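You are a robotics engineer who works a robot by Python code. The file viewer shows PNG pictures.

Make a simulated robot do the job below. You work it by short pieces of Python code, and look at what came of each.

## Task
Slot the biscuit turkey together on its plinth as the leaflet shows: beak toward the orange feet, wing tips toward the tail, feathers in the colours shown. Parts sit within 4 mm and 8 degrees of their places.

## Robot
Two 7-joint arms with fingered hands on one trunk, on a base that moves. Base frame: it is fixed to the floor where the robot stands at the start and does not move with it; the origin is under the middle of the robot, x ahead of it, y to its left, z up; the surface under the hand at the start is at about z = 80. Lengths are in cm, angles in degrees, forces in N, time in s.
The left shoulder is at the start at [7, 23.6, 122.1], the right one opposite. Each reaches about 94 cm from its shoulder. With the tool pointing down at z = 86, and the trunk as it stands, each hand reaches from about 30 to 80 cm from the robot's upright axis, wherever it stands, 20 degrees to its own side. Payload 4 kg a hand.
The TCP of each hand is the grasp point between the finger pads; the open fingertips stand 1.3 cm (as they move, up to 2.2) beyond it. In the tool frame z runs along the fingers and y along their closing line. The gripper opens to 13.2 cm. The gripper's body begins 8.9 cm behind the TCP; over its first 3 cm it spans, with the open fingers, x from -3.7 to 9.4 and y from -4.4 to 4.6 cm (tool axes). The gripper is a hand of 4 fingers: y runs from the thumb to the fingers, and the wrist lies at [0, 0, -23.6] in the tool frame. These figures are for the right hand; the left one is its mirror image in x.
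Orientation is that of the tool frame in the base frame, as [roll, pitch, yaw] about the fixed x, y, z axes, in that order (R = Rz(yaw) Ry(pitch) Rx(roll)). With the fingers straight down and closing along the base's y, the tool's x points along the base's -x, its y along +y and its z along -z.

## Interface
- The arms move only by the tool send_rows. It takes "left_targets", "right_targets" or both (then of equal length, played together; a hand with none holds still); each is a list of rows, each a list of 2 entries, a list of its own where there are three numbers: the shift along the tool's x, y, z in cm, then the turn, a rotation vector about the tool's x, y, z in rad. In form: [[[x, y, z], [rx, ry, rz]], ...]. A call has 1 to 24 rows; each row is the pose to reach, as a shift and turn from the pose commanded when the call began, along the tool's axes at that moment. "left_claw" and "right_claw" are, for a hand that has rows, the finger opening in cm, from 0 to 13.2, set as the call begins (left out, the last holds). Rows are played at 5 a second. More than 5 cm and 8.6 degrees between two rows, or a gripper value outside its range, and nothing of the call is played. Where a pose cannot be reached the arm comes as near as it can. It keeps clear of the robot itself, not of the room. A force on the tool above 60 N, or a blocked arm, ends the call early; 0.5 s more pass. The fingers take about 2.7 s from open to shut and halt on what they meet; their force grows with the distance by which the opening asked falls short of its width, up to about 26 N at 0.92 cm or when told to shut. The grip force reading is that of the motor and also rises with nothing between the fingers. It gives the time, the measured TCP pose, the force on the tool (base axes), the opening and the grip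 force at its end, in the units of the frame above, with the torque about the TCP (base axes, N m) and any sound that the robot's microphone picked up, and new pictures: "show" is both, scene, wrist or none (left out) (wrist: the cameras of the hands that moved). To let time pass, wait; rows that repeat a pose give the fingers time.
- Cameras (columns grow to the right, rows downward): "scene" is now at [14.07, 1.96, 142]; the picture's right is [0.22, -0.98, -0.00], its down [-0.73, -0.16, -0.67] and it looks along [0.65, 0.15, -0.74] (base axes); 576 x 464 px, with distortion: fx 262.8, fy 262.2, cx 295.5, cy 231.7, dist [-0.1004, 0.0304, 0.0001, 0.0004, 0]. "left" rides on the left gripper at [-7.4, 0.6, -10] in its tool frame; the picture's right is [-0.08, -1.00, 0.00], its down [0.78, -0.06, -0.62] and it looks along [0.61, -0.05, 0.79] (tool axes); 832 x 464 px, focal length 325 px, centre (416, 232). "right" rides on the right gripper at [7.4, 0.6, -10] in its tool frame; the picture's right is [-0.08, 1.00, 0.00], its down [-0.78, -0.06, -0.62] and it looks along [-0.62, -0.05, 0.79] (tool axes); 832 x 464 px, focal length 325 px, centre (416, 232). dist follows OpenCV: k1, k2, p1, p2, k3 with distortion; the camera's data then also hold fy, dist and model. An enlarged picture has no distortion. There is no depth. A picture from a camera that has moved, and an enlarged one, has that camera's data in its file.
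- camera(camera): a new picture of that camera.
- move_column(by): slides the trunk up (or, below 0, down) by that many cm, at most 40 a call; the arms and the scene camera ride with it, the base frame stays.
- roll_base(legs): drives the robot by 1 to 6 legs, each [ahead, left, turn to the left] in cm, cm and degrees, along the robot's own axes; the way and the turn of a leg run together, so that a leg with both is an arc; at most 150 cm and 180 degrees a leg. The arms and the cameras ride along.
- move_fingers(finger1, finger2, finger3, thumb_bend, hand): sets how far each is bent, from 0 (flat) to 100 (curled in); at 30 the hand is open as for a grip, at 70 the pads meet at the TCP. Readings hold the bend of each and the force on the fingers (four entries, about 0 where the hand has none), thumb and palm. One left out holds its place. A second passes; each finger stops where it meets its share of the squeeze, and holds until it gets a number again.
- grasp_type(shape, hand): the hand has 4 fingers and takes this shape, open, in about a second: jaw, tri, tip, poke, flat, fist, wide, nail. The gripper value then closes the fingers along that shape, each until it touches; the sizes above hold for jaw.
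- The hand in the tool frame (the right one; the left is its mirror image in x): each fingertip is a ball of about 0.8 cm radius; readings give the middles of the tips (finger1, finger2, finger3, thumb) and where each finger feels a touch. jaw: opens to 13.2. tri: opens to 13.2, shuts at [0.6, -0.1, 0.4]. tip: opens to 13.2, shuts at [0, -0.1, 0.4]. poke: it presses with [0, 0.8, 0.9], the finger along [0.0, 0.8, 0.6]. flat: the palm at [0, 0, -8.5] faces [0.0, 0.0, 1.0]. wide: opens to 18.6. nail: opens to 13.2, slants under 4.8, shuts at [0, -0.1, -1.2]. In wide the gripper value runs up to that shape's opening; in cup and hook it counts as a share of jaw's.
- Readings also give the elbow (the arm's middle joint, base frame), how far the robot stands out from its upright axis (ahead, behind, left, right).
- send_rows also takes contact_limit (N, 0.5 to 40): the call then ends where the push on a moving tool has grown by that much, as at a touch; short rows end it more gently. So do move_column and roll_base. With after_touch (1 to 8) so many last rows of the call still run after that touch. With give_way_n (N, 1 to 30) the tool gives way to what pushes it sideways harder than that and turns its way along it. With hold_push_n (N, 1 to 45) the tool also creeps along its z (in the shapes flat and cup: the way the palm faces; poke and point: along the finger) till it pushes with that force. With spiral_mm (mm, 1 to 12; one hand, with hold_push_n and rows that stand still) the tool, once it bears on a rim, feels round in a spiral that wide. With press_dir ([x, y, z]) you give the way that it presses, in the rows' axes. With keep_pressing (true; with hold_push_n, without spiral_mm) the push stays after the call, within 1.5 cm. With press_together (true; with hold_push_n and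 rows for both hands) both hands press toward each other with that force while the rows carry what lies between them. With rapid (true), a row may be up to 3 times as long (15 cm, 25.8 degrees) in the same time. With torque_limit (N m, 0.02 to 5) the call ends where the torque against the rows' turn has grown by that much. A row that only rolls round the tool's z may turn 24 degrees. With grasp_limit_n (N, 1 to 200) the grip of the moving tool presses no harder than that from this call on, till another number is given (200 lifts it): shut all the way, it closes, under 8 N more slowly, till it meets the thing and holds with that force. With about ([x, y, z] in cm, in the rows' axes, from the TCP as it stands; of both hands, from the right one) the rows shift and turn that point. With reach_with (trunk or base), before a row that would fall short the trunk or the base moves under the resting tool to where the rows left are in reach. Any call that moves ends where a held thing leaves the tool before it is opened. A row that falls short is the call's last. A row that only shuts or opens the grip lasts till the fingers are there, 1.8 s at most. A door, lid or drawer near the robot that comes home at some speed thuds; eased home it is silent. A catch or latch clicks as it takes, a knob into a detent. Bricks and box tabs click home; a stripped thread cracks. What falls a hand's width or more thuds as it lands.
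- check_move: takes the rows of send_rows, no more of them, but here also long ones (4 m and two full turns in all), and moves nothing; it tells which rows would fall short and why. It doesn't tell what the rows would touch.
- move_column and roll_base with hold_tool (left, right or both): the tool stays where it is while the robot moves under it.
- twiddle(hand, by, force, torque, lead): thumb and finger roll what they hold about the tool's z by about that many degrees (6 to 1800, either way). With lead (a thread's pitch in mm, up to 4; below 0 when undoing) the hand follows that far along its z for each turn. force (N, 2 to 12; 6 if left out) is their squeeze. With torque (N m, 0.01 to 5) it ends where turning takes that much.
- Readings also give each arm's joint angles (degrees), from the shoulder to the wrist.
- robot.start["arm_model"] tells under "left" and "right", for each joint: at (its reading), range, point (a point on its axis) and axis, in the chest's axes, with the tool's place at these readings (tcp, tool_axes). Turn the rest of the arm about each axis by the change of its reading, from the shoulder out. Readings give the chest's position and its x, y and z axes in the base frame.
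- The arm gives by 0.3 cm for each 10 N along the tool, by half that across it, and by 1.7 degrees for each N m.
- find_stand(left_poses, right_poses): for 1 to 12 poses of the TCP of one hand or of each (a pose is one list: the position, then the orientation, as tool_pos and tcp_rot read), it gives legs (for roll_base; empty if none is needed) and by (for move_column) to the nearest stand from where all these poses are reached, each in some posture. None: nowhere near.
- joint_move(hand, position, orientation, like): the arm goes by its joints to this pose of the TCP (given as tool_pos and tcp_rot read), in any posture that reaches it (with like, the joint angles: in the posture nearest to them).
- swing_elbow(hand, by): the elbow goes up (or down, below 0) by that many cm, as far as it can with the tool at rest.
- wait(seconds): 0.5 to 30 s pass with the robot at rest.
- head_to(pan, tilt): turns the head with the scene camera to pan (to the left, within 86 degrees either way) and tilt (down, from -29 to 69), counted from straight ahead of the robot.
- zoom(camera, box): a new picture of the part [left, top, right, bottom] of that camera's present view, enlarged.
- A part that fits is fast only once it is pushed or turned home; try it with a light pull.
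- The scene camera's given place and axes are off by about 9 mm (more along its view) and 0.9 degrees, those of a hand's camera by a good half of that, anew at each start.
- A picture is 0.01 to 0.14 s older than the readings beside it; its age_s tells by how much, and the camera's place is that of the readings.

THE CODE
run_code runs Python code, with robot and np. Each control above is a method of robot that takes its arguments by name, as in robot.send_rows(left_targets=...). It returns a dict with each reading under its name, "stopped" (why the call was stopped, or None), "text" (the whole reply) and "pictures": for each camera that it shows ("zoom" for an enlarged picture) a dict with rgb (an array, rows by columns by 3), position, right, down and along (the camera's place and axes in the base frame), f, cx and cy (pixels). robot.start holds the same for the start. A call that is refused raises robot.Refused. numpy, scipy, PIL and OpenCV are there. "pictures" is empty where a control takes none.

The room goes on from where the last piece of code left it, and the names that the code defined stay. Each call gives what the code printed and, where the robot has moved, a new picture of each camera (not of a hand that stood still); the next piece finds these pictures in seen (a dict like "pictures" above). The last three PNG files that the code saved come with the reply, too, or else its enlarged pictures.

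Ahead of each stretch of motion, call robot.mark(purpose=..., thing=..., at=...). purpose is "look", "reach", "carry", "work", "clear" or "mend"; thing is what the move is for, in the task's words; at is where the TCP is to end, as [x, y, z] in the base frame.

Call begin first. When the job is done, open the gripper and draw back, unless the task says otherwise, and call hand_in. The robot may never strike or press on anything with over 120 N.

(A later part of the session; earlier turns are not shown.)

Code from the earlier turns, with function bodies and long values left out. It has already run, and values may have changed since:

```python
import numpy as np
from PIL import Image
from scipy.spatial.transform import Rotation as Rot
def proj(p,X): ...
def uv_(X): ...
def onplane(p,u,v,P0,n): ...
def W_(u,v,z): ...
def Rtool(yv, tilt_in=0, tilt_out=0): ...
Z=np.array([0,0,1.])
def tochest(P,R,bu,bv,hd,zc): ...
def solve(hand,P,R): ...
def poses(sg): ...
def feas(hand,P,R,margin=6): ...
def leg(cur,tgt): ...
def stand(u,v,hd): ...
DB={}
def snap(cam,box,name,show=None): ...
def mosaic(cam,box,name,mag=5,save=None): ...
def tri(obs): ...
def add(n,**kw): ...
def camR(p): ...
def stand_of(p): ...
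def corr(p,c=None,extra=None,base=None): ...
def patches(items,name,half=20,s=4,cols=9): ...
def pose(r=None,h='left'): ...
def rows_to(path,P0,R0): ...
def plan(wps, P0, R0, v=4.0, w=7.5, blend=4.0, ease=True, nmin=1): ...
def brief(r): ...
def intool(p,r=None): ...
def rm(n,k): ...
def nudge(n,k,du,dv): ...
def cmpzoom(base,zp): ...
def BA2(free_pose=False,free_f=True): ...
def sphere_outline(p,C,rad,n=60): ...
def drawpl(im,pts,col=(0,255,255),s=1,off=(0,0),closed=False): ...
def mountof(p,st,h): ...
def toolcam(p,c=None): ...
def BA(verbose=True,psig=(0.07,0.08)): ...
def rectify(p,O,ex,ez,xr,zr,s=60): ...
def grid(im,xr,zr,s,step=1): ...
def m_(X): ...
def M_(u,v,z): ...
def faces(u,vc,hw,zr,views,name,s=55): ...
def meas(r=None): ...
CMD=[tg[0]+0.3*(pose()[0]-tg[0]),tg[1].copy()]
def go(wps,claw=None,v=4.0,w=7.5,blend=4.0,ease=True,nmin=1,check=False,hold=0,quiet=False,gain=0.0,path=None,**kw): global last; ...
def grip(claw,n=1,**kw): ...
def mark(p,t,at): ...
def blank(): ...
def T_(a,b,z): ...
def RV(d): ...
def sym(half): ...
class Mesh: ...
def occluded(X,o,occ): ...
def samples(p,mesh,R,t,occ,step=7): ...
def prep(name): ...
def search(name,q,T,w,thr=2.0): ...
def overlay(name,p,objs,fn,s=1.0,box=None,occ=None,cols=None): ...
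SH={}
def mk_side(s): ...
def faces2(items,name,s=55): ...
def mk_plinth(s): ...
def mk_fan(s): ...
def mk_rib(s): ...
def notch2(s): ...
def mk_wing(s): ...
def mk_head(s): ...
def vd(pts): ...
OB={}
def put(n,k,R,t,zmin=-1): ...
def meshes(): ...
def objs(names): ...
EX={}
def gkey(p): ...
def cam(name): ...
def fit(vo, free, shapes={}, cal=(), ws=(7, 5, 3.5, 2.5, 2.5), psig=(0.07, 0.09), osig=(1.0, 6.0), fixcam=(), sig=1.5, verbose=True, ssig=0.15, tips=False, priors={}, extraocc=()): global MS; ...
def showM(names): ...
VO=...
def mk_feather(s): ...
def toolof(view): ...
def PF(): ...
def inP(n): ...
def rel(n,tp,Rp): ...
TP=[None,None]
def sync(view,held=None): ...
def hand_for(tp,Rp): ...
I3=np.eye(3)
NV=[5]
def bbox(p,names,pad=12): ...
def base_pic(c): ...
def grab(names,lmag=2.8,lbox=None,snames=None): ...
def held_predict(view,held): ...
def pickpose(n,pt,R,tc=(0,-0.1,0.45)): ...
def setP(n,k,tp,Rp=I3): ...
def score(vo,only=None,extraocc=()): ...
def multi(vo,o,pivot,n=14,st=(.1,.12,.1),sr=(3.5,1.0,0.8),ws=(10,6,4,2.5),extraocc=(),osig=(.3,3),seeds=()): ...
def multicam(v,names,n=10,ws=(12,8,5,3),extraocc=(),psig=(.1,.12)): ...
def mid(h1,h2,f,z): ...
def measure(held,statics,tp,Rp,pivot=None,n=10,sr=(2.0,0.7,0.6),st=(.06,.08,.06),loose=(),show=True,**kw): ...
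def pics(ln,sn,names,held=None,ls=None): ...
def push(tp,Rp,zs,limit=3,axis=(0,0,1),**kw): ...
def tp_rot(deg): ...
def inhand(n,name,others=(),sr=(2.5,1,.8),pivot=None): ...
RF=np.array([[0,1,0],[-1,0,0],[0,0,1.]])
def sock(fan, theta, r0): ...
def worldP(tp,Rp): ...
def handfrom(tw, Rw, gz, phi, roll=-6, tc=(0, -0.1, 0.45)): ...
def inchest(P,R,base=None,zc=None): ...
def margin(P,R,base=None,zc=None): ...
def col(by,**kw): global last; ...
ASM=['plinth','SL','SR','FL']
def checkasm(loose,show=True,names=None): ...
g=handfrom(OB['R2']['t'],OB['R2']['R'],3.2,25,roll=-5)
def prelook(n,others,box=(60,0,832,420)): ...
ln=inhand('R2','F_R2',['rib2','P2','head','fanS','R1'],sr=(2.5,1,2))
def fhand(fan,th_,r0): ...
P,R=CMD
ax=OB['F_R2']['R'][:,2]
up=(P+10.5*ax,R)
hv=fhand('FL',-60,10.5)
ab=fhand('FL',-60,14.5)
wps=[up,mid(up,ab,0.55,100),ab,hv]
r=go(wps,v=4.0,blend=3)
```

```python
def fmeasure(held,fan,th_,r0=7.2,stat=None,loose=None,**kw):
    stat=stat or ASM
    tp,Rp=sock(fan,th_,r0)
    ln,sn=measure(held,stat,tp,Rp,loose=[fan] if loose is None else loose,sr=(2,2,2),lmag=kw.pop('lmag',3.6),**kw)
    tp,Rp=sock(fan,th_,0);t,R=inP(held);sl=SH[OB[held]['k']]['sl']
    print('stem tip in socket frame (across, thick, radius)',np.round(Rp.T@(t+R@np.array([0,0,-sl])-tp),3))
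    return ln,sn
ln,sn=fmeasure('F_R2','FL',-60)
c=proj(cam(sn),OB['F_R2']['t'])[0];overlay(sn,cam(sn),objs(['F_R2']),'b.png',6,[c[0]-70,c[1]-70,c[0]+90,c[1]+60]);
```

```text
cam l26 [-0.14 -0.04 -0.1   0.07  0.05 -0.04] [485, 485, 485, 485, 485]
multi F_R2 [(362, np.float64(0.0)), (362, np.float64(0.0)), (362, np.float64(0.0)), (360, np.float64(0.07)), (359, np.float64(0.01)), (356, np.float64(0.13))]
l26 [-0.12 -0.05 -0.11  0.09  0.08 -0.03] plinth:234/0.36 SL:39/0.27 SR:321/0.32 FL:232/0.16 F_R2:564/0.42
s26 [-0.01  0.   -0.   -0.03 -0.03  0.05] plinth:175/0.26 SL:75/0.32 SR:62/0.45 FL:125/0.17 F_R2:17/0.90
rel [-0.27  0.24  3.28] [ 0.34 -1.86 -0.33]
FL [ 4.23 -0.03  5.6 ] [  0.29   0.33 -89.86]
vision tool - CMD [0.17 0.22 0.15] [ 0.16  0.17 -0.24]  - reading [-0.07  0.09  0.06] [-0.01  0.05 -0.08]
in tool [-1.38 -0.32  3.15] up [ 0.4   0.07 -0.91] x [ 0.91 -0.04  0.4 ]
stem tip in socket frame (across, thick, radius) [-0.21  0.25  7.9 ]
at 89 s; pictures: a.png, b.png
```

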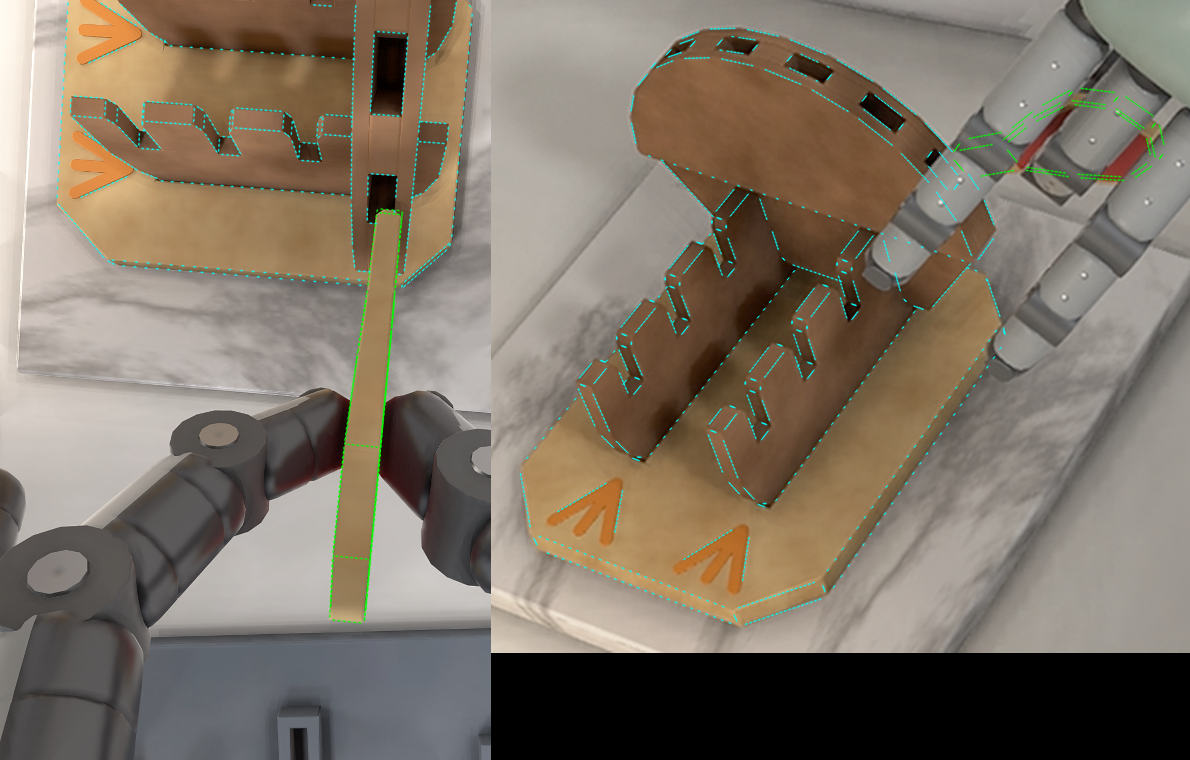

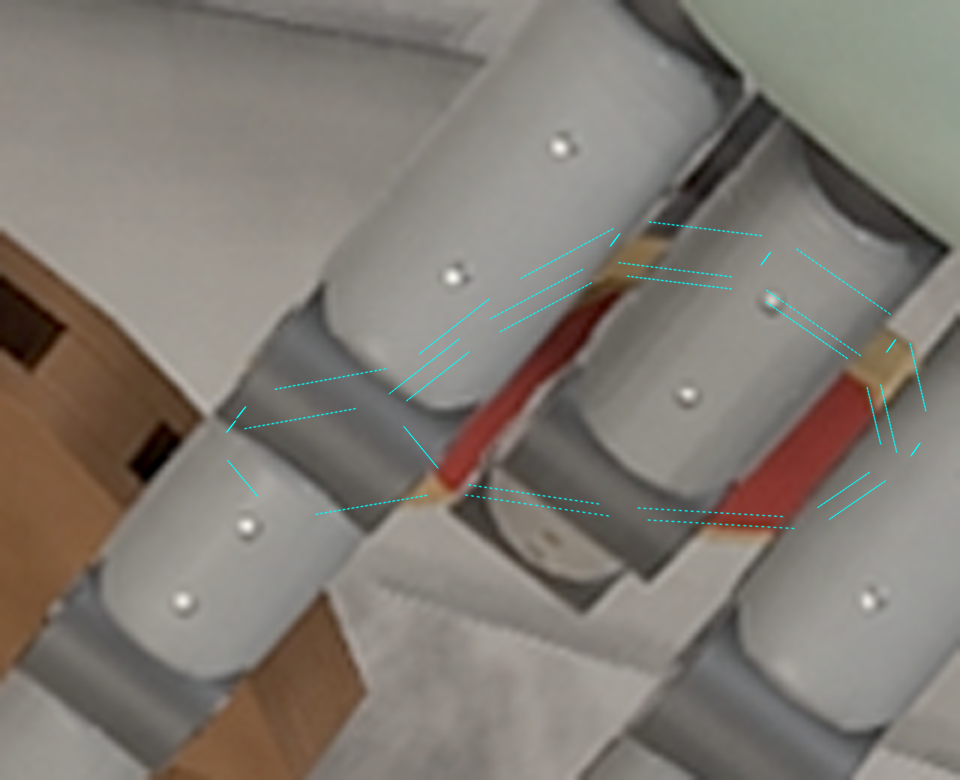

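```python
def tp_inplane(ref):
    # keep lean/yaw of TP, take in-plane pose from ref (both in tool frame)
    t0,R0=ref;d=Rot.from_matrix(R0.T@TP[1]).as_rotvec();d[1]=0;R=R0@Rot.from_rotvec(d).as_matrix();e=R0.T@(TP[0]-t0);TP[:]=[t0+R0[:,1]*e[1],R]
P,R=toolof('l24');REF=(R.T@(OB['R2']['t']-P),R.T@OB['R2']['R']);print(REF[0])
def refit(ln,sn,held,stat,fan,th_,pr=(.02,.2,.02,3,.3,3),ref=None):
    if ref is not None: tp_inplane(ref)
    held_predict(ln,held);vo={ln:stat+[held],sn:stat+[held]}
    fit(vo,[held],ws=(5,3,2.5),psig=(.1,.12),priors={held:pr},sig=4);sync(ln,held)
    tp,Rp=sock(fan,th_,0);t,R=inP(held);sl=SH[OB[held]['k']]['sl']
    print('stem tip',np.round(Rp.T@(t+R@np.array([0,0,-sl])-tp),3),'rot',np.degrees(Rot.from_matrix(Rp.T@R).as_rotvec()))
refit(ln,sn,'F_R2',ASM,'FL',-60,ref=REF)
c=proj(cam(sn),OB['F_R2']['t'])[0];a=overlay(sn,cam(sn),objs(['F_R2']),None,5,[c[0]-60,c[1]-70,c[0]+90,c[1]+50])
p=mosaic('left',[380,60,470,170],'tmp',6)
b=overlay('tmp',cam('tmp'),objs(['F_R2','FL']),None,1.0,[60,0,500,600],cols=[1,0])
Image.fromarray(np.hstack([a[:600],b[:600]])).save('b.png')
```

```text
[-1.34 -0.32  3.26]
l26 [-0.12 -0.02 -0.12  0.05  0.09 -0.01] plinth:234/0.41 SL:38/0.09 SR:318/0.31 FL:233/0.23 F_R2:560/0.58
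s26 [-0.    0.   -0.   -0.01 -0.    0.01] plinth:175/0.24 SL:75/0.28 SR:62/0.44 FL:125/0.19 F_R2:23/0.56
vision tool - CMD [-0.    0.02 -0.01] [-0.05  0.01  0.01]  - reading [-0.07  0.11  0.05] [-0.05  0.06 -0.06]
in tool [-1.33 -0.32  3.23] up [ 0.42  0.07 -0.9 ] x [ 0.91 -0.05  0.42]
stem tip [-0.17  0.24  7.83] rot [ 0.38 -0.96 -0.19]
at 89 s; pictures: b.png
```

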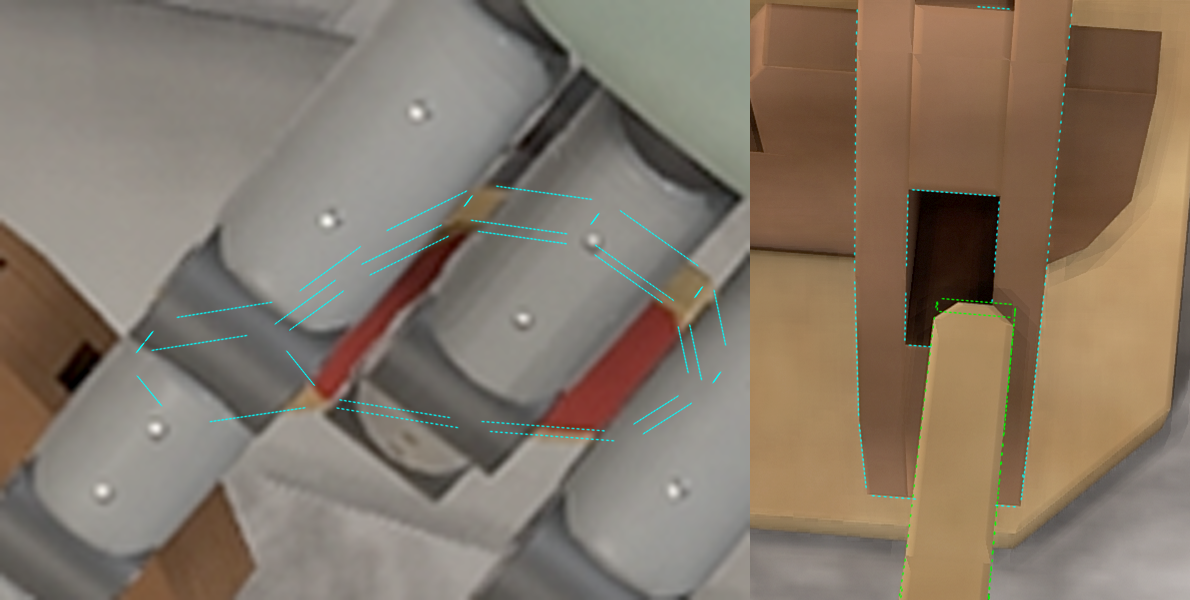

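```python
def fpush(fan,th_,rs,limit=2.5):
    path=[fhand(fan,th_,r_) for r_ in rs];return go([path[-1]],path=path,contact_limit=limit)
mark('work','red feather',fhand('FL',-60,7.1)[0])
r=fpush('FL',-60,(10.2,9.9,9.6,9.3,8.9,8.5,8.1,7.7,7.3,7.0,6.7))
def fmeasure(held,fan,th_,stat=None,loose=None,pr=(.03,.2,.03,3,.5,3),lmag=3.2,sig=3,show=True,ref=None):
    stat=stat or ASM;loose=[fan] if loose is None else loose
    ln,sn=grab(stat+[held],lmag=lmag);held_predict(ln,held);T0=(TP[0].copy(),TP[1].copy()) if ref is None else ref
    fit({sn:stat},[],ws=(6,4,3),psig=(.1,.12),extraocc=[held],verbose=False)
    multicam(ln,stat,n=6,extraocc=[held]);held_predict(ln,held)
    vo={ln:stat+[held],sn:stat+[held]};pivot=TP[1].T@(np.array([0,-.1,.45])-TP[0])
    multi(vo,held,pivot,n=8,sr=(2,0.1,2),st=(.01,.06,.01),osig=(.1,2))
    P,R=toolof(ln);TP[:]=[R.T@(OB[held]['t']-P),R.T@OB[held]['R']];tp_inplane(T0);held_predict(ln,held)
    fit(vo,[held]+loose,ws=(4,3,2.5),psig=(.1,.12),priors={held:pr,**{o:[.04,.04,.02,1,.3,.3] for o in loose}},sig=sig);sync(ln,held)
    tp,Rp=sock(fan,th_,0);t,R=inP(held);sl=SH[OB[held]['k']]['sl']
    for o in loose: print(o,inP(o)[0],np.degrees(Rot.from_matrix(RF.T@inP(o)[1]).as_rotvec()))
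    print('stem tip',np.round(Rp.T@(t+R@np.array([0,0,-sl])-tp),3),'origin',np.round(Rp.T@(t-tp),3),'rot',np.degrees(Rot.from_matrix(Rp.T@R).as_rotvec()))
    if show: pics(ln,sn,stat+[held],held)
    else: blank()
    return ln,sn
ln,sn=fmeasure('F_R2','FL',-60,pr=(.1,.2,.1,3,2,3))
```

```text
t 92.3 stop stopped in row 11 (left hand): the force on the tool changed by as much as was asked; the commanded pose now lies on the row's line, as far along as the tool got P [70.6  38.03 93.27] uv [79.25 12.28 93.27] rot [174.9, 35.6, -80.1] F [-0.1, -0.4, 0.2] T [-0.01, 0.05, 0.0] w 0.34 gf 12.2 ff [0.0, 10.4, 0.1, 0.0, 10.5, 0.1] 
 q [88.8, 37.3, -136.3, 65.8, -74.4, -4.9, -44.0] chest z 140.05 ["left joints allow a turn about the tool's z of: [130.0, -220.0]", "stopped in row 11 (left hand): the force on the tool changed by as much as was asked; the commanded pose now lies on the row's line, as far along as the tool got"]
 M [78.87 14.49 93.27]  err [-0.06 -0.3   0.14] [ 0.06 -0.18 -0.11]
cam l27 [ 0.09 -0.41 -0.13  0.81  0.35  0.02] [167, 149, 145, 121, 113]
multi F_R2 [(319, np.float64(0.0)), (319, np.float64(0.0)), (318, np.float64(0.01)), (318, np.float64(0.0)), (317, np.float64(0.01)), (316, np.float64(0.02))]
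l27 [ 0.   -0.12 -0.02  0.1   0.16 -0.12] plinth:175/0.47 SL:62/0.99 SR:68/0.83 FL:253/0.21 F_R2:457/0.35
s27 [ 0.    0.   -0.01 -0.    0.    0.  ] plinth:163/0.20 SL:35/1.14 SR:28/0.90 FL:96/0.57 F_R2:18/0.98
vision tool - CMD [-0.02 -0.12 -0.04] [ 0.16  0.   -0.07]  - reading [-0.02 -0.12 -0.04] [ 0.16  0.   -0.07]
in tool [-1.3  -0.3   3.17] up [ 0.41  0.07 -0.91] x [ 0.91 -0.04  0.41]
FL [4.22 0.08 5.61] [-0.07 -0.09  0.02]
stem tip [ 0.22 -0.06  4.67] origin [ 0.23 -0.06  7.27] rot [ 0.06  0.01 -0.02]
at 92 s; pictures: scene, left, a.png
```

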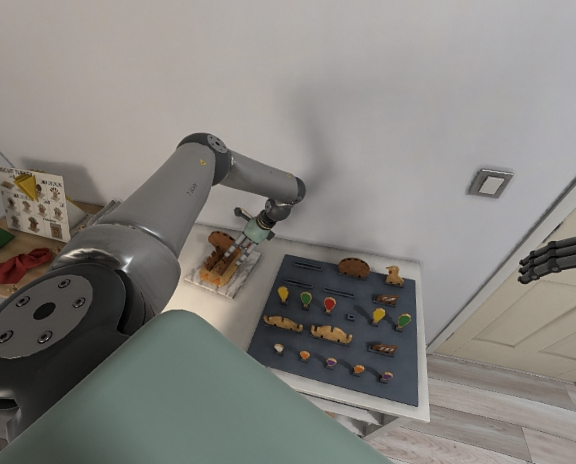

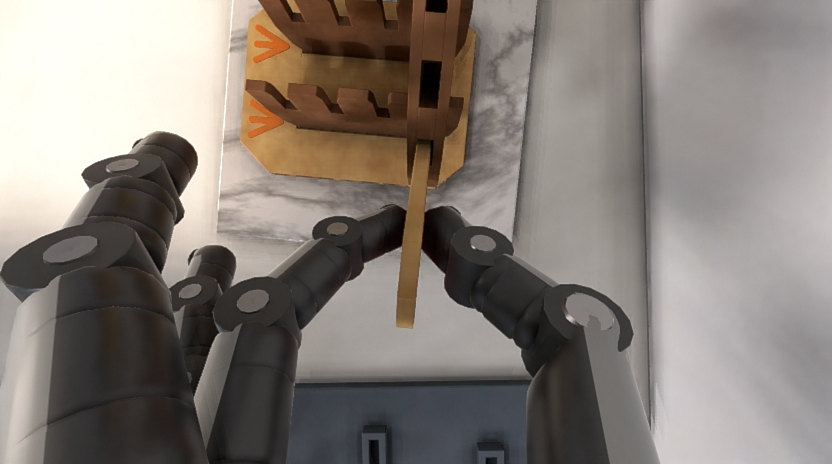

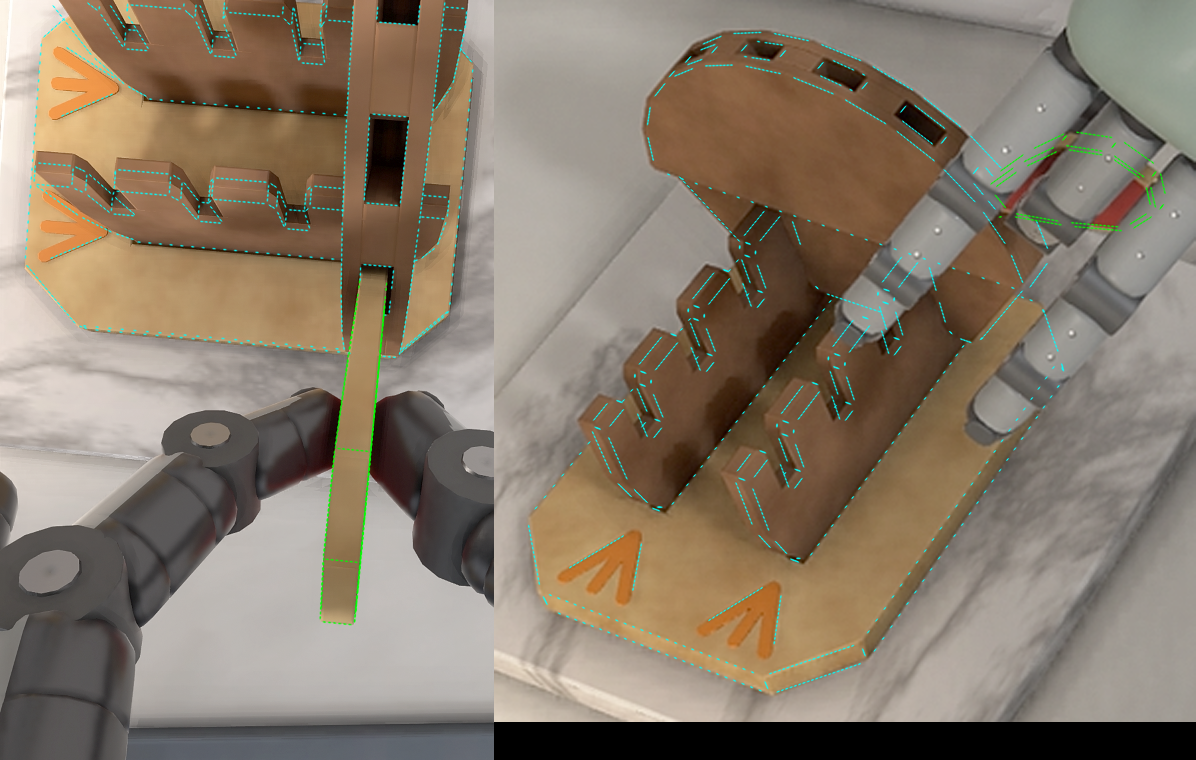

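```python
def rack(deg):
    # lean both side plates toward +b by deg and move the fan with them
    for n,b in (('SL',2.6),('SR',-2.6)): setP(n,'side',[0.06,b,-0.945+abs(np.radians(deg))*.3],RV([-deg,0,0]))
def showA(names):
    for o in names:
        Rn=RF if OB[o]['k'] in('fanL','fanS','rib') else I3
        print(o,inP(o)[0],np.degrees(Rot.from_matrix(inP(o)[1]@Rn.T).as_rotvec()))
rack(3.5);setP('FL','fanL',[4.22,0.22,5.62],RF)
vo={ln:ASM+['F_R2'],sn:ASM+['F_R2']};EX[gkey(DB[ln])]=np.zeros(6)
multicam(ln,['plinth'],n=8,extraocc=['SL','SR','FL','F_R2']);held_predict(ln,'F_R2')
for o in ('SL','SR'): multi(vo,o,[0,0,0],n=8,st=(.02,.03,.01),sr=(1.2,.1,.2))
multi(vo,'FL',[0,0,-2.6],n=8,st=(.08,.04,.02),sr=(.7,.7,.2))
fit(vo,['SL','SR','FL','F_R2'],ws=(4,3,2.5),priors={'F_R2':(.03,.2,.03,3,.5,3)},sig=2.5);showA(['SL','SR','FL'])
tp,Rp=sock('FL',-60,0);t,R=inP('F_R2');print(Rp.T@(t-tp),np.degrees(Rot.from_matrix(Rp.T@R).as_rotvec()));sync(ln,'F_R2');pics(ln,sn,ASM+['F_R2'],'F_R2')
```

```text
cam l27 [-0.07  0.03  0.01 -0.05  0.02 -0.09] [147, 147, 146, 146, 146]
multi SL [(167, np.float64(0.0)), (167, np.float64(0.0)), (167, np.float64(0.0)), (167, np.float64(0.0)), (167, np.float64(0.0)), (167, np.float64(0.0))]
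multi SR [(198, np.float64(0.0)), (198, np.float64(0.0)), (198, np.float64(0.0)), (198, np.float64(0.0)), (198, np.float64(0.0)), (197, np.float64(0.0))]
multi FL [(233, np.float64(0.0)), (233, np.float64(0.0)), (233, np.float64(0.0)), (233, np.float64(0.0)), (233, np.float64(0.0)), (221, np.float64(0.01))]
l27 [-0.05  0.02  0.   -0.    0.06 -0.05] plinth:240/0.31 SL:197/0.24 SR:303/0.23 FL:254/0.18 F_R2:457/0.35
s27 [-0.    0.01 -0.02 -0.01 -0.    0.01] plinth:159/0.21 SL:69/0.25 SR:50/0.43 FL:113/0.22 F_R2:20/0.62
SL [ 0.08  2.58 -0.9 ] [-4.3  -0.09 -0.01]
SR [ 0.09 -2.62 -0.89] [-4.36 -0.14  0.04]
FL [4.22 0.23 5.64] [ 0.24 -0.05  0.03]
[ 0.2  -0.06  7.3 ] [-0.01 -0.51 -0.05]
vision tool - CMD [-0.03  0.12  0.02] [-0.1  -0.1   0.07]  - reading [-0.05 -0.   -0.02] [ 0.06 -0.1   0.  ]
in tool [-1.32 -0.3   3.16] up [ 0.41  0.07 -0.91] x [ 0.91 -0.04  0.41]
at 92 s; pictures: a.png
```

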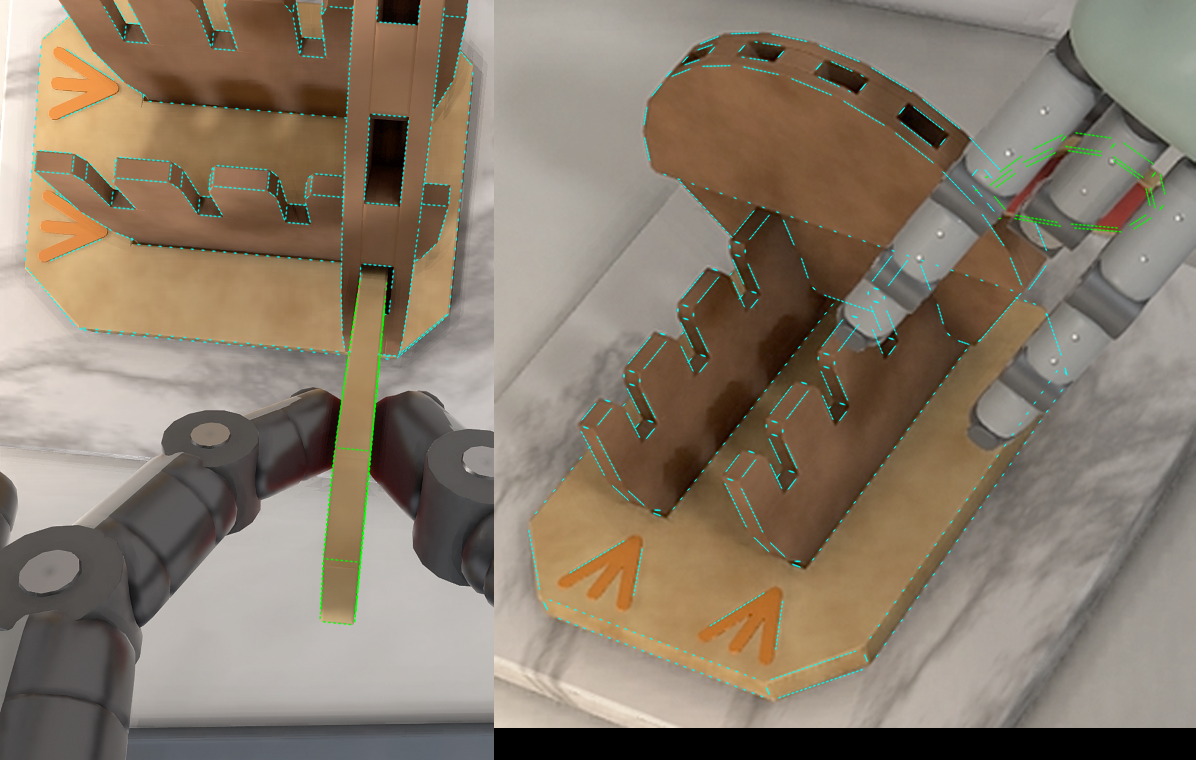

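```python
ASM.append('F_R2')
def reach_feather(n,phi,gz=3.2,back=7,via=100,thing='feather',roll=-5,claw=2.4,check=False):
    g=handfrom(OB[n]['t'],OB[n]['R'],gz,phi,roll=roll);P,R=CMD
    b=(P-back*R[:,2],R);ab=(g[0]+7.5*Z-2*g[1][:,2],g[1])
    wps=[b,mid(b,ab,0.5,max(via,b[0][2])),ab,g]
    go(wps,check=True)
    if check: return
    mark('reach',thing,g[0]);return go(wps,claw=claw,v=4.2,blend=3)
mark('clear','red feather',CMD[0]-7*CMD[1][:,2])
r=grip(2.4,quiet=True)
r=reach_feather('Y2',20,thing='yellow feather')
def checkasm(ms=(),names=None,show=True,s=2.5,pri={}):
    names=names or ASM
    NV[0]+=1;sn='s%d'%NV[0];b=bbox(base_pic('scene'),names,3);cx,cy=(b[0]+b[2])/2,(b[1]+b[3])/2;hw=max(48,(b[2]-b[0])/2);hh=max(38.6,(b[3]-b[1])/2)
    mosaic('scene',[cx-hw,cy-hh,cx+hw-0.1,cy+hh-0.1],sn,6);rest=[n for n in names if n!='plinth']
    fit({sn:['plinth']},[],ws=(6,4,3),psig=(.1,.12),extraocc=rest,verbose=False)
    settle({sn:names},ms)
    if show: overlay(sn,cam(sn),objs(names),'b.png',s,bbox(cam(sn),names,15))
    return sn
PAR={}  # child -> parent
def settle(vo,ms=(),rk=True,skip=()):
    names=[n for n in list(vo.values())[0] if n!='plinth' and n not in skip]
    if rk:
        S={n:(OB[n]['R'].copy(),OB[n]['t'].copy()) for n in names};best=None;R,t=PF()
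        a0=-np.degrees(Rot.from_matrix(inP('SL')[1]).as_rotvec()[0])
        def apply(a):
            for n in names:
                OB[n]['R'],OB[n]['t']=S[n][0].copy(),S[n][1].copy()
                if n in('SL','SR'): OB[n]['R']=R@RV([-(a-a0),0,0])@R.T@S[n][0]
                else: OB[n]['t']=S[n][1]+R[:,1]*3.6*np.radians(a-a0)
        sc=[]
        for a in np.arange(-5,5.1,0.7): apply(a);sc.append((score(vo,['SL','SR','FL']),a))
        apply(max(sc)[1]);print('rack',round(max(sc)[1],1))
    for o in ms: multi(vo,o,[0,0,-1.5],n=8,st=(.06,.03,.08),sr=(1.5,1.5,1),osig=(.12,2))
    pr={o:([.05,.04,.02,1.5,.3,.3] if o in('SL','SR') else [.12,.05,.03,1.2,.5,.4] if OB[o]['k'] in('fanL','fanS','rib') else [.12,.06,.12,1.5,2,1.5]) for o in names}
    fit(vo,names,ws=(4,3,2.5),psig=(.1,.12),priors=pr,verbose=False,sig=2)
    showA([n for n in names if OB[n]['k'] not in('fL','fS')])
    for n in names:
        if n in PAR:
            tp,Rp=sock(*PAR[n],0);t,R=inP(n);print(n,'in socket',np.round(Rp.T@(t-tp),2),np.degrees(Rot.from_matrix(Rp.T@R).as_rotvec()))
PAR['F_R2']=('FL',-60)
sn=checkasm(['F_R2'])
```

```text
17 every row is in reach

t 99.2 stop None P [ 73.91 -11.6   87.44] uv [ 65.8  -35.61  87.44] rot [172.6, -20.1, -71.9] F [-1.1, 0.2, -0.1] T [0.0, 0.0, 0.0] w 2.52 gf 0.1 ff [0.0, 0.0, 0.0, 0.0, 0.1, 0.1] 
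 q [75.5, 24.6, -110.2, 76.6, -44.7, 6.3, -19.0] chest z 140.04 ["left joints allow a turn about the tool's z of: [170.0, -220.0]"]
 M [ 66.77 -33.76  87.44]  err [ 0.01 -0.2   0.08] [-0.39  0.19  0.14]
rack -0.1
multi F_R2 [(33, np.float64(0.0)), (33, np.float64(0.04)), (33, np.float64(0.06)), (32, np.float64(0.07)), (32, np.float64(0.03)), (31, np.float64(0.03))]
SL [ 0.08  2.58 -0.9 ] [ 0.14 -0.09 -0.01]
SR [ 0.08 -2.61 -0.89] [ 0.07 -0.18  0.08]
FL [ 4.22 -0.05  5.64] [0.23 0.07 0.04]
F_R2 in socket [ 0.1  -0.05  7.26] [0.87 2.83 0.83]
at 99 s; pictures: scene, left, b.png
```

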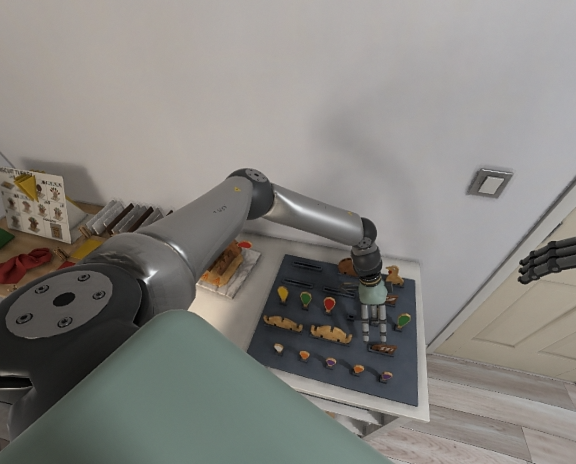

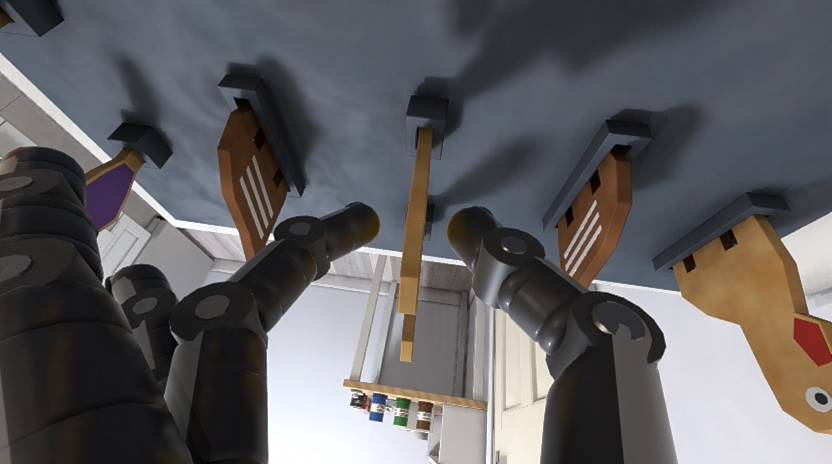

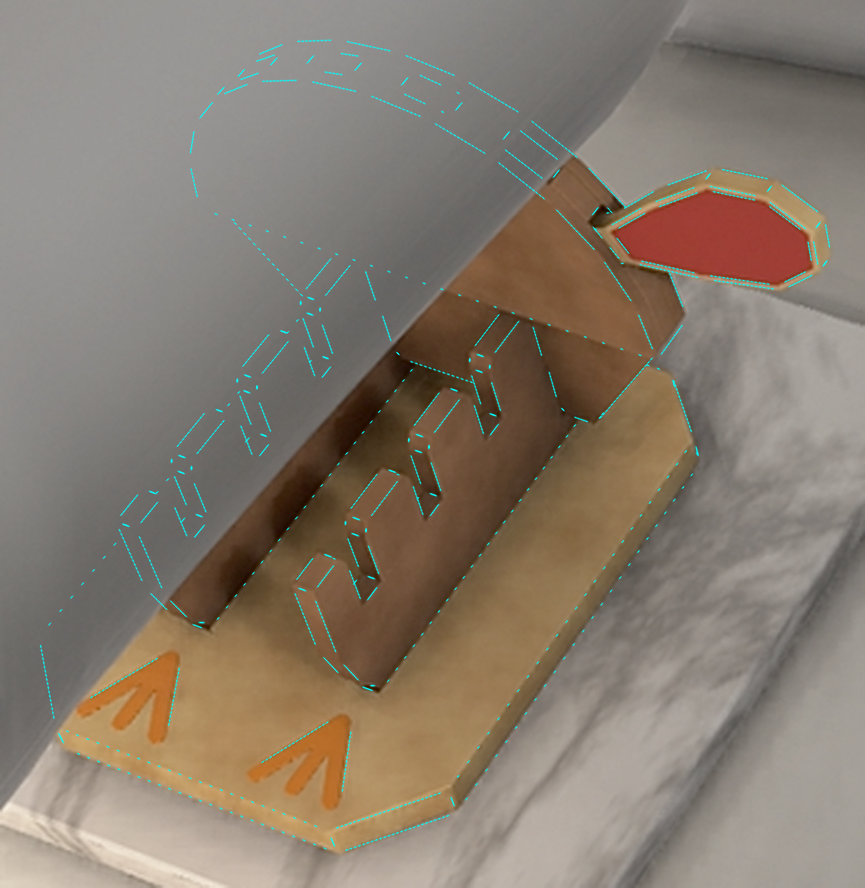

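```python
def take_feather(n,name,others,force=12):
    global REF
    ln=prelook(n,others);REF=(TP[0].copy(),TP[1].copy())
    r=grip(0,grasp_limit_n=force,quiet=True);print(r['left_gripper_width'],r['left_finger forces'],r['left_fingertips'])
    inhand(n,name,others,sr=(2.5,0.1,2));tp_inplane(REF);print(TP[0],TP[1][:,2])
def carry_feather(name,fan,th_,r0,thing,lift=10.5,via=100,far=4.0):
    P,R=CMD;ax=OB[name]['R'][:,2]
    up=(P+lift*ax,R);hv=fhand(fan,th_,r0);ab=fhand(fan,th_,r0+far)
    wps=[up,mid(up,ab,0.55,max(via,ab[0][2])),ab,hv]
    go(wps,check=True);mark('carry',thing,hv[0])
    return go(wps,v=4.0,blend=3)
take_feather('Y2','F_Y2',['wing1','wing2','head','P2'])
r=carry_feather('F_Y2','FL',-36,10.3,'yellow feather')
ln,sn=fmeasure('F_Y2','FL',-36)
```

```text
cam l29 [-0.27 -0.21  0.09  0.15 -0.66  0.38] [429, 429, 428, 303, 159]
vision tool - CMD [ 0.06 -0.25  0.15] [-0.16 -0.33  0.06]  - reading [-0.01 -0.06  0.06] [ 0.14 -0.58  0.3 ]
in tool [-1.4  -0.37  3.49] up [ 0.35  0.08 -0.94] x [ 0.94 -0.03  0.34]
0.19 [0.0, 11.2, 0.0, 0.0, 11.2, 0.0] [[-2.23, 8.97, -0.26], [-0.04, 0.91, 0.58], [2.31, 9.5, -0.56], [-0.01, -0.88, 0.28]]
cam l30 [-0.04 -0.14  0.06 -0.04 -0.07  0.08] [421, 420, 420, 420, 419]
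multi F_Y2 [(107, np.float64(0.0)), (101, np.float64(0.98)), (97, np.float64(0.88)), (60, np.float64(0.47)), (58, np.float64(1.05)), (57, np.float64(0.32))]
vision tool - CMD [ 0.11  0.04 -0.01] [-0.18  0.58 -0.31]  - reading [ 0.1  -0.02  0.06] [-0.04  0.01 -0.01]
in tool [-1.5  -0.34  3.7 ] up [ 0.36  0.13 -0.93] x [ 0.93 -0.03  0.36]
[-1.4  -0.33  3.49] [ 0.35  0.13 -0.93]
17 every row is in reach

t 105.4 stop None P [70.4 38.8 99.4] uv [79.31 13.07 99.4 ] rot [173.3, 16.0, -77.9] F [0.2, 0.6, 0.3] T [0.01, 0.01, 0.0] w 0.09 gf 11.6 ff [0.0, 10.9, 0.0, 0.1, 10.9, 0.1] 
 q [100.6, 51.9, -132.3, 70.8, -74.1, 7.0, -57.3] chest z 139.91 ["left joints allow a turn about the tool's z of: [120.0, -230.0]"]
 M [78.92 15.28 99.4 ]  err [-0.27  0.15  0.12] [ 0.26  0.04 -0.17]
cam l31 [-0.03 -0.04 -0.02 -0.01 -0.01  0.01] [345, 345, 344, 344, 343]
multi F_Y2 [(258, np.float64(0.0)), (258, np.float64(0.0)), (256, np.float64(0.03)), (173, np.float64(0.05)), (171, np.float64(0.02)), (153, np.float64(0.01))]
l31 [-0.04 -0.07 -0.04  0.05 -0.01  0.04] plinth:159/0.39 SL:8/1.24 SR:203/0.58 FL:198/0.19 F_R2:168/0.74 F_Y2:393/0.42
s31 [-0.01  0.    0.   -0.01 -0.01  0.03] plinth:181/0.20 SL:63/0.75 SR:67/0.50 FL:98/0.18 F_R2:65/0.39 F_Y2:22/0.67
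vision tool - CMD [-0.4   0.08  0.03] [ 0.13 -0.24  0.05]  - reading [-0.1   0.01 -0.09] [ 0.08  0.06 -0.04]
in tool [-1.42 -0.27  3.46] up [ 0.35  0.1  -0.93] x [ 0.94 -0.04  0.34]
FL [ 4.21 -0.06  5.64] [-0.08  0.32  0.02]
stem tip [-0.19 -0.46  7.66] origin [-0.19 -0.41 10.26] rot [-1.09 -0.05  1.05]
at 105 s; pictures: scene, left, a.png
```

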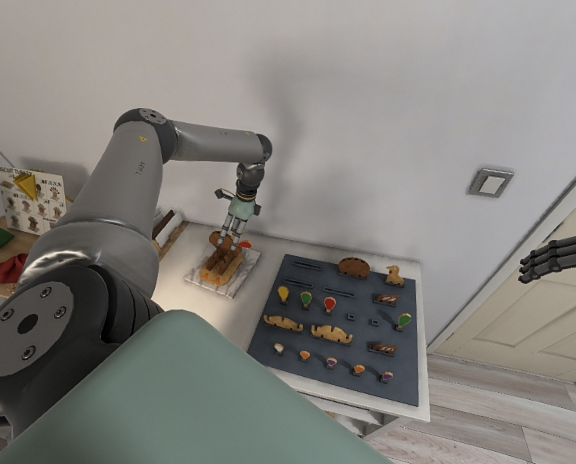

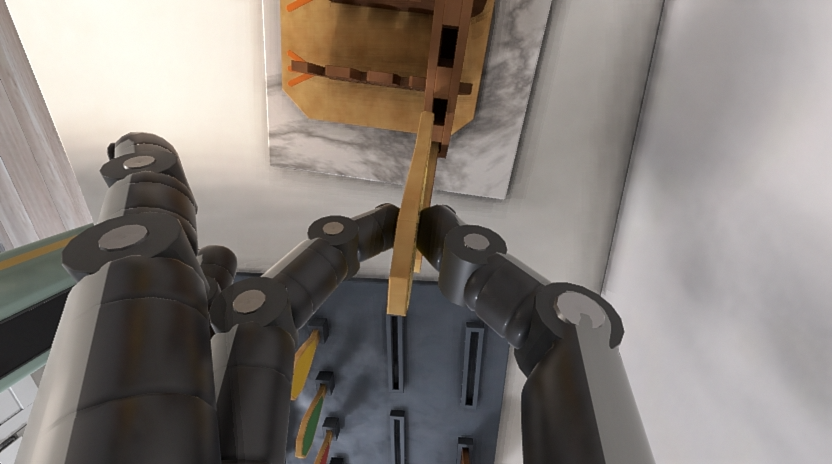

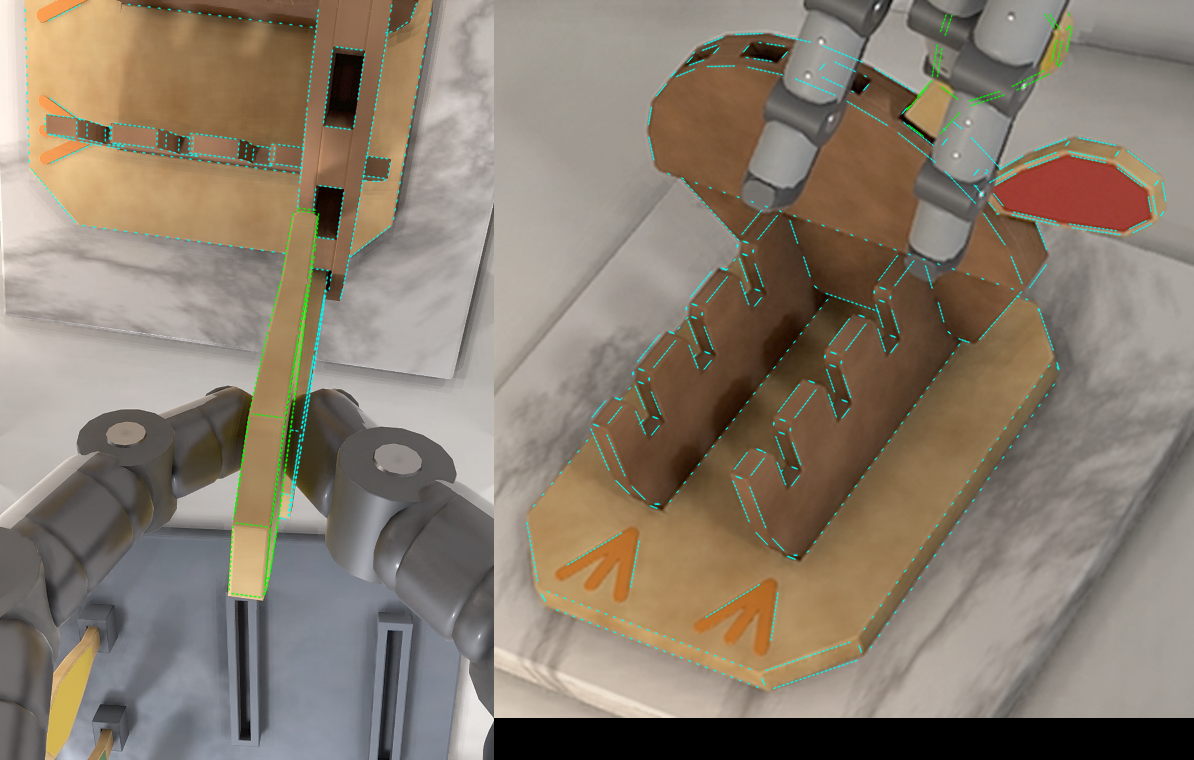

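```python
mark('work','yellow feather',fhand('FL',-36,7.2)[0])
r=fpush('FL',-36,(10.2,10.0,9.75,9.5,9.2,8.8,8.4,8.0,7.6,7.3,7.15),limit=2.2)
ln,sn=fmeasure('F_Y2','FL',-36,pr=(.1,.2,.1,3,2,3))
```

```text
t 107.9 stop None P [70.35 40.55 96.75] uv [79.85 14.74 96.75] rot [173.3, 16.0, -79.3] F [0.5, -0.3, 0.2] T [-0.01, 0.0, 0.03] w 0.09 gf 12.0 ff [0.0, 11.0, 0.0, 0.0, 10.8, 0.1] 
 q [97.0, 51.4, -132.9, 66.9, -70.4, 7.3, -60.5] chest z 139.91 ["left joints allow a turn about the tool's z of: [110.0, -240.0]"]
 M [79.41 16.96 96.75]  err [0.04 0.01 0.06] [-0.25  0.14 -0.05]
cam l32 [-0.05 -0.27  0.12  0.31 -0.03 -0.09] [442, 418, 380, 367, 225]
multi F_Y2 [(224, np.float64(0.0)), (224, np.float64(0.0)), (162, np.float64(0.06)), (128, np.float64(0.09)), (89, np.float64(0.04)), (88, np.float64(0.09))]
l32 [-0.07 -0.2   0.11  0.13 -0.06 -0.08] plinth:172/0.39 SL:108/1.02 SR:225/0.42 FL:250/0.26 F_R2:125/0.62 F_Y2:346/0.37
s32 [-0.01 -0.01 -0.    0.01  0.01 -0.01] plinth:178/0.26 SL:69/0.31 SR:56/0.36 FL:99/0.24 F_R2:61/0.35 F_Y2:13/0.29
vision tool - CMD [-0.01 -0.1   0.08] [0.05 0.25 0.04]  - reading [-0.05 -0.12  0.01] [ 0.23  0.06 -0.09]
in tool [-1.43 -0.27  3.39] up [ 0.35  0.1  -0.93] x [ 0.94 -0.04  0.34]
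FL [ 4.21 -0.04  5.63] [-0.    0.25 -0.09]
stem tip [ 0.01 -0.05  4.75] origin [ 0.01 -0.03  7.35] rot [-0.33  0.16 -0.13]
at 108 s; pictures: scene, left, a.png
```

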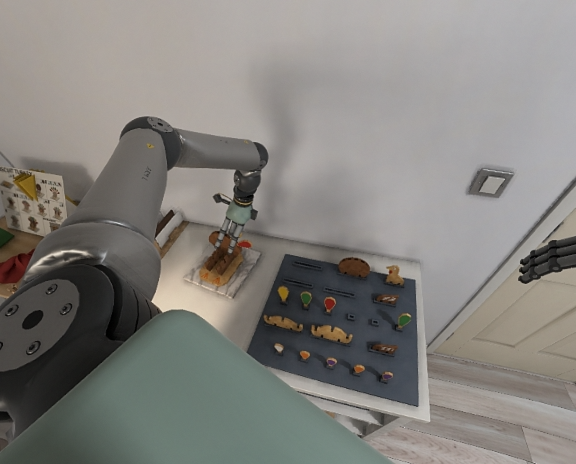

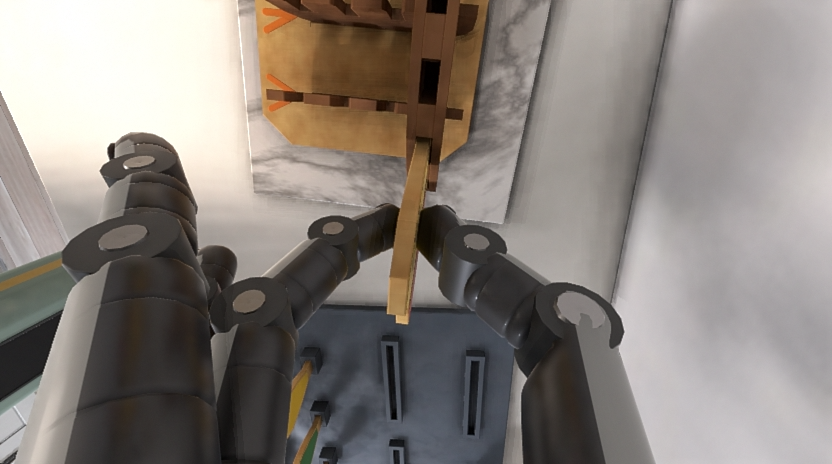

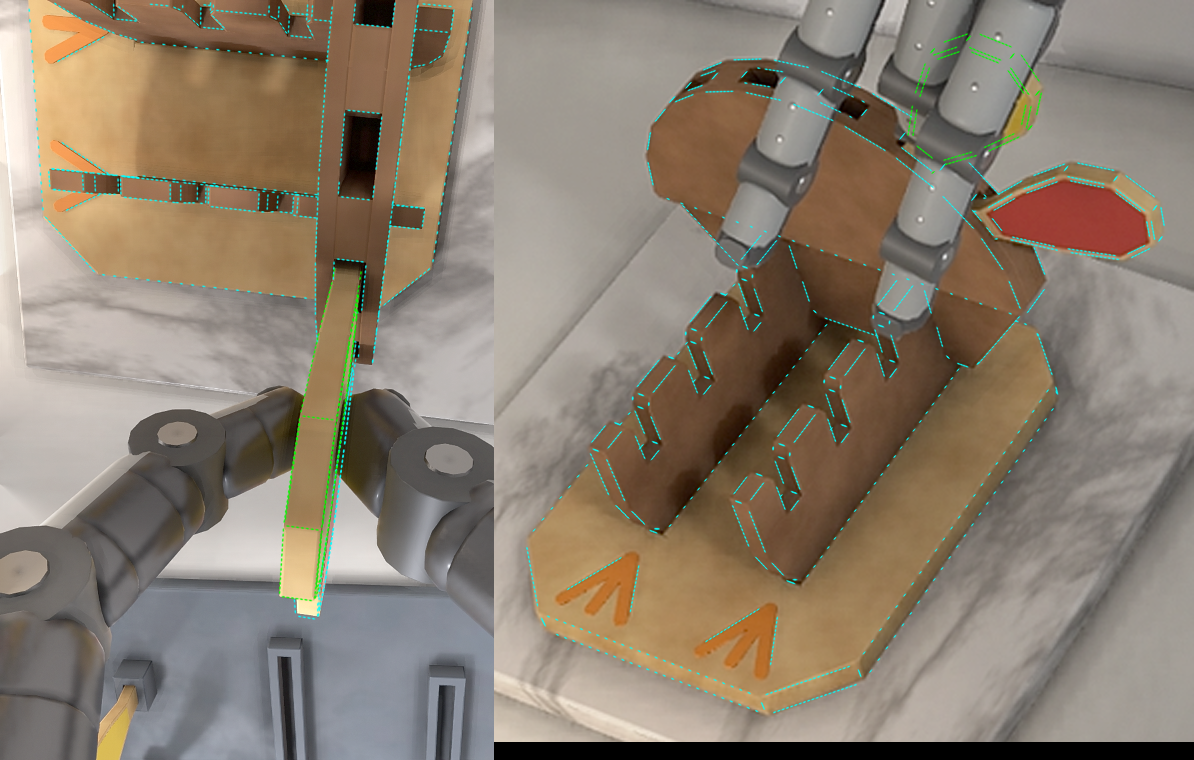

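```python
def done_feather(name,fan,th_,thing,claw=2.4):
    ASM.append(name);PAR[name]=(fan,th_);mark('clear',thing,CMD[0]-7*CMD[1][:,2]);return grip(claw,quiet=True)
done_feather('F_Y2','FL',-36,'yellow feather')
r=reach_feather('G2',12,gz=3.8,thing='green feather',via=102)
```

```text
20 every row is in reach

t 114.5 stop None P [ 76.22 -18.4   88.12] uv [ 65.71 -42.79  88.12] rot [173.0, -12.1, -71.7] F [-0.2, -0.3, 0.2] T [0.0, -0.02, 0.01] w 2.42 gf 0.0 ff [0.0, 0.0, 0.0, 0.1, 0.0, 0.0] 
 q [77.6, 6.1, -112.2, 58.9, -53.6, 10.6, -14.3] chest z 140.09 ["left joints allow a turn about the tool's z of: [180.0, -260.0]"]
 M [ 66.88 -40.94  88.12]  err [0.11 0.27 0.14] [ 0.08  0.14 -0.17]
at 115 s; pictures: scene, left
```

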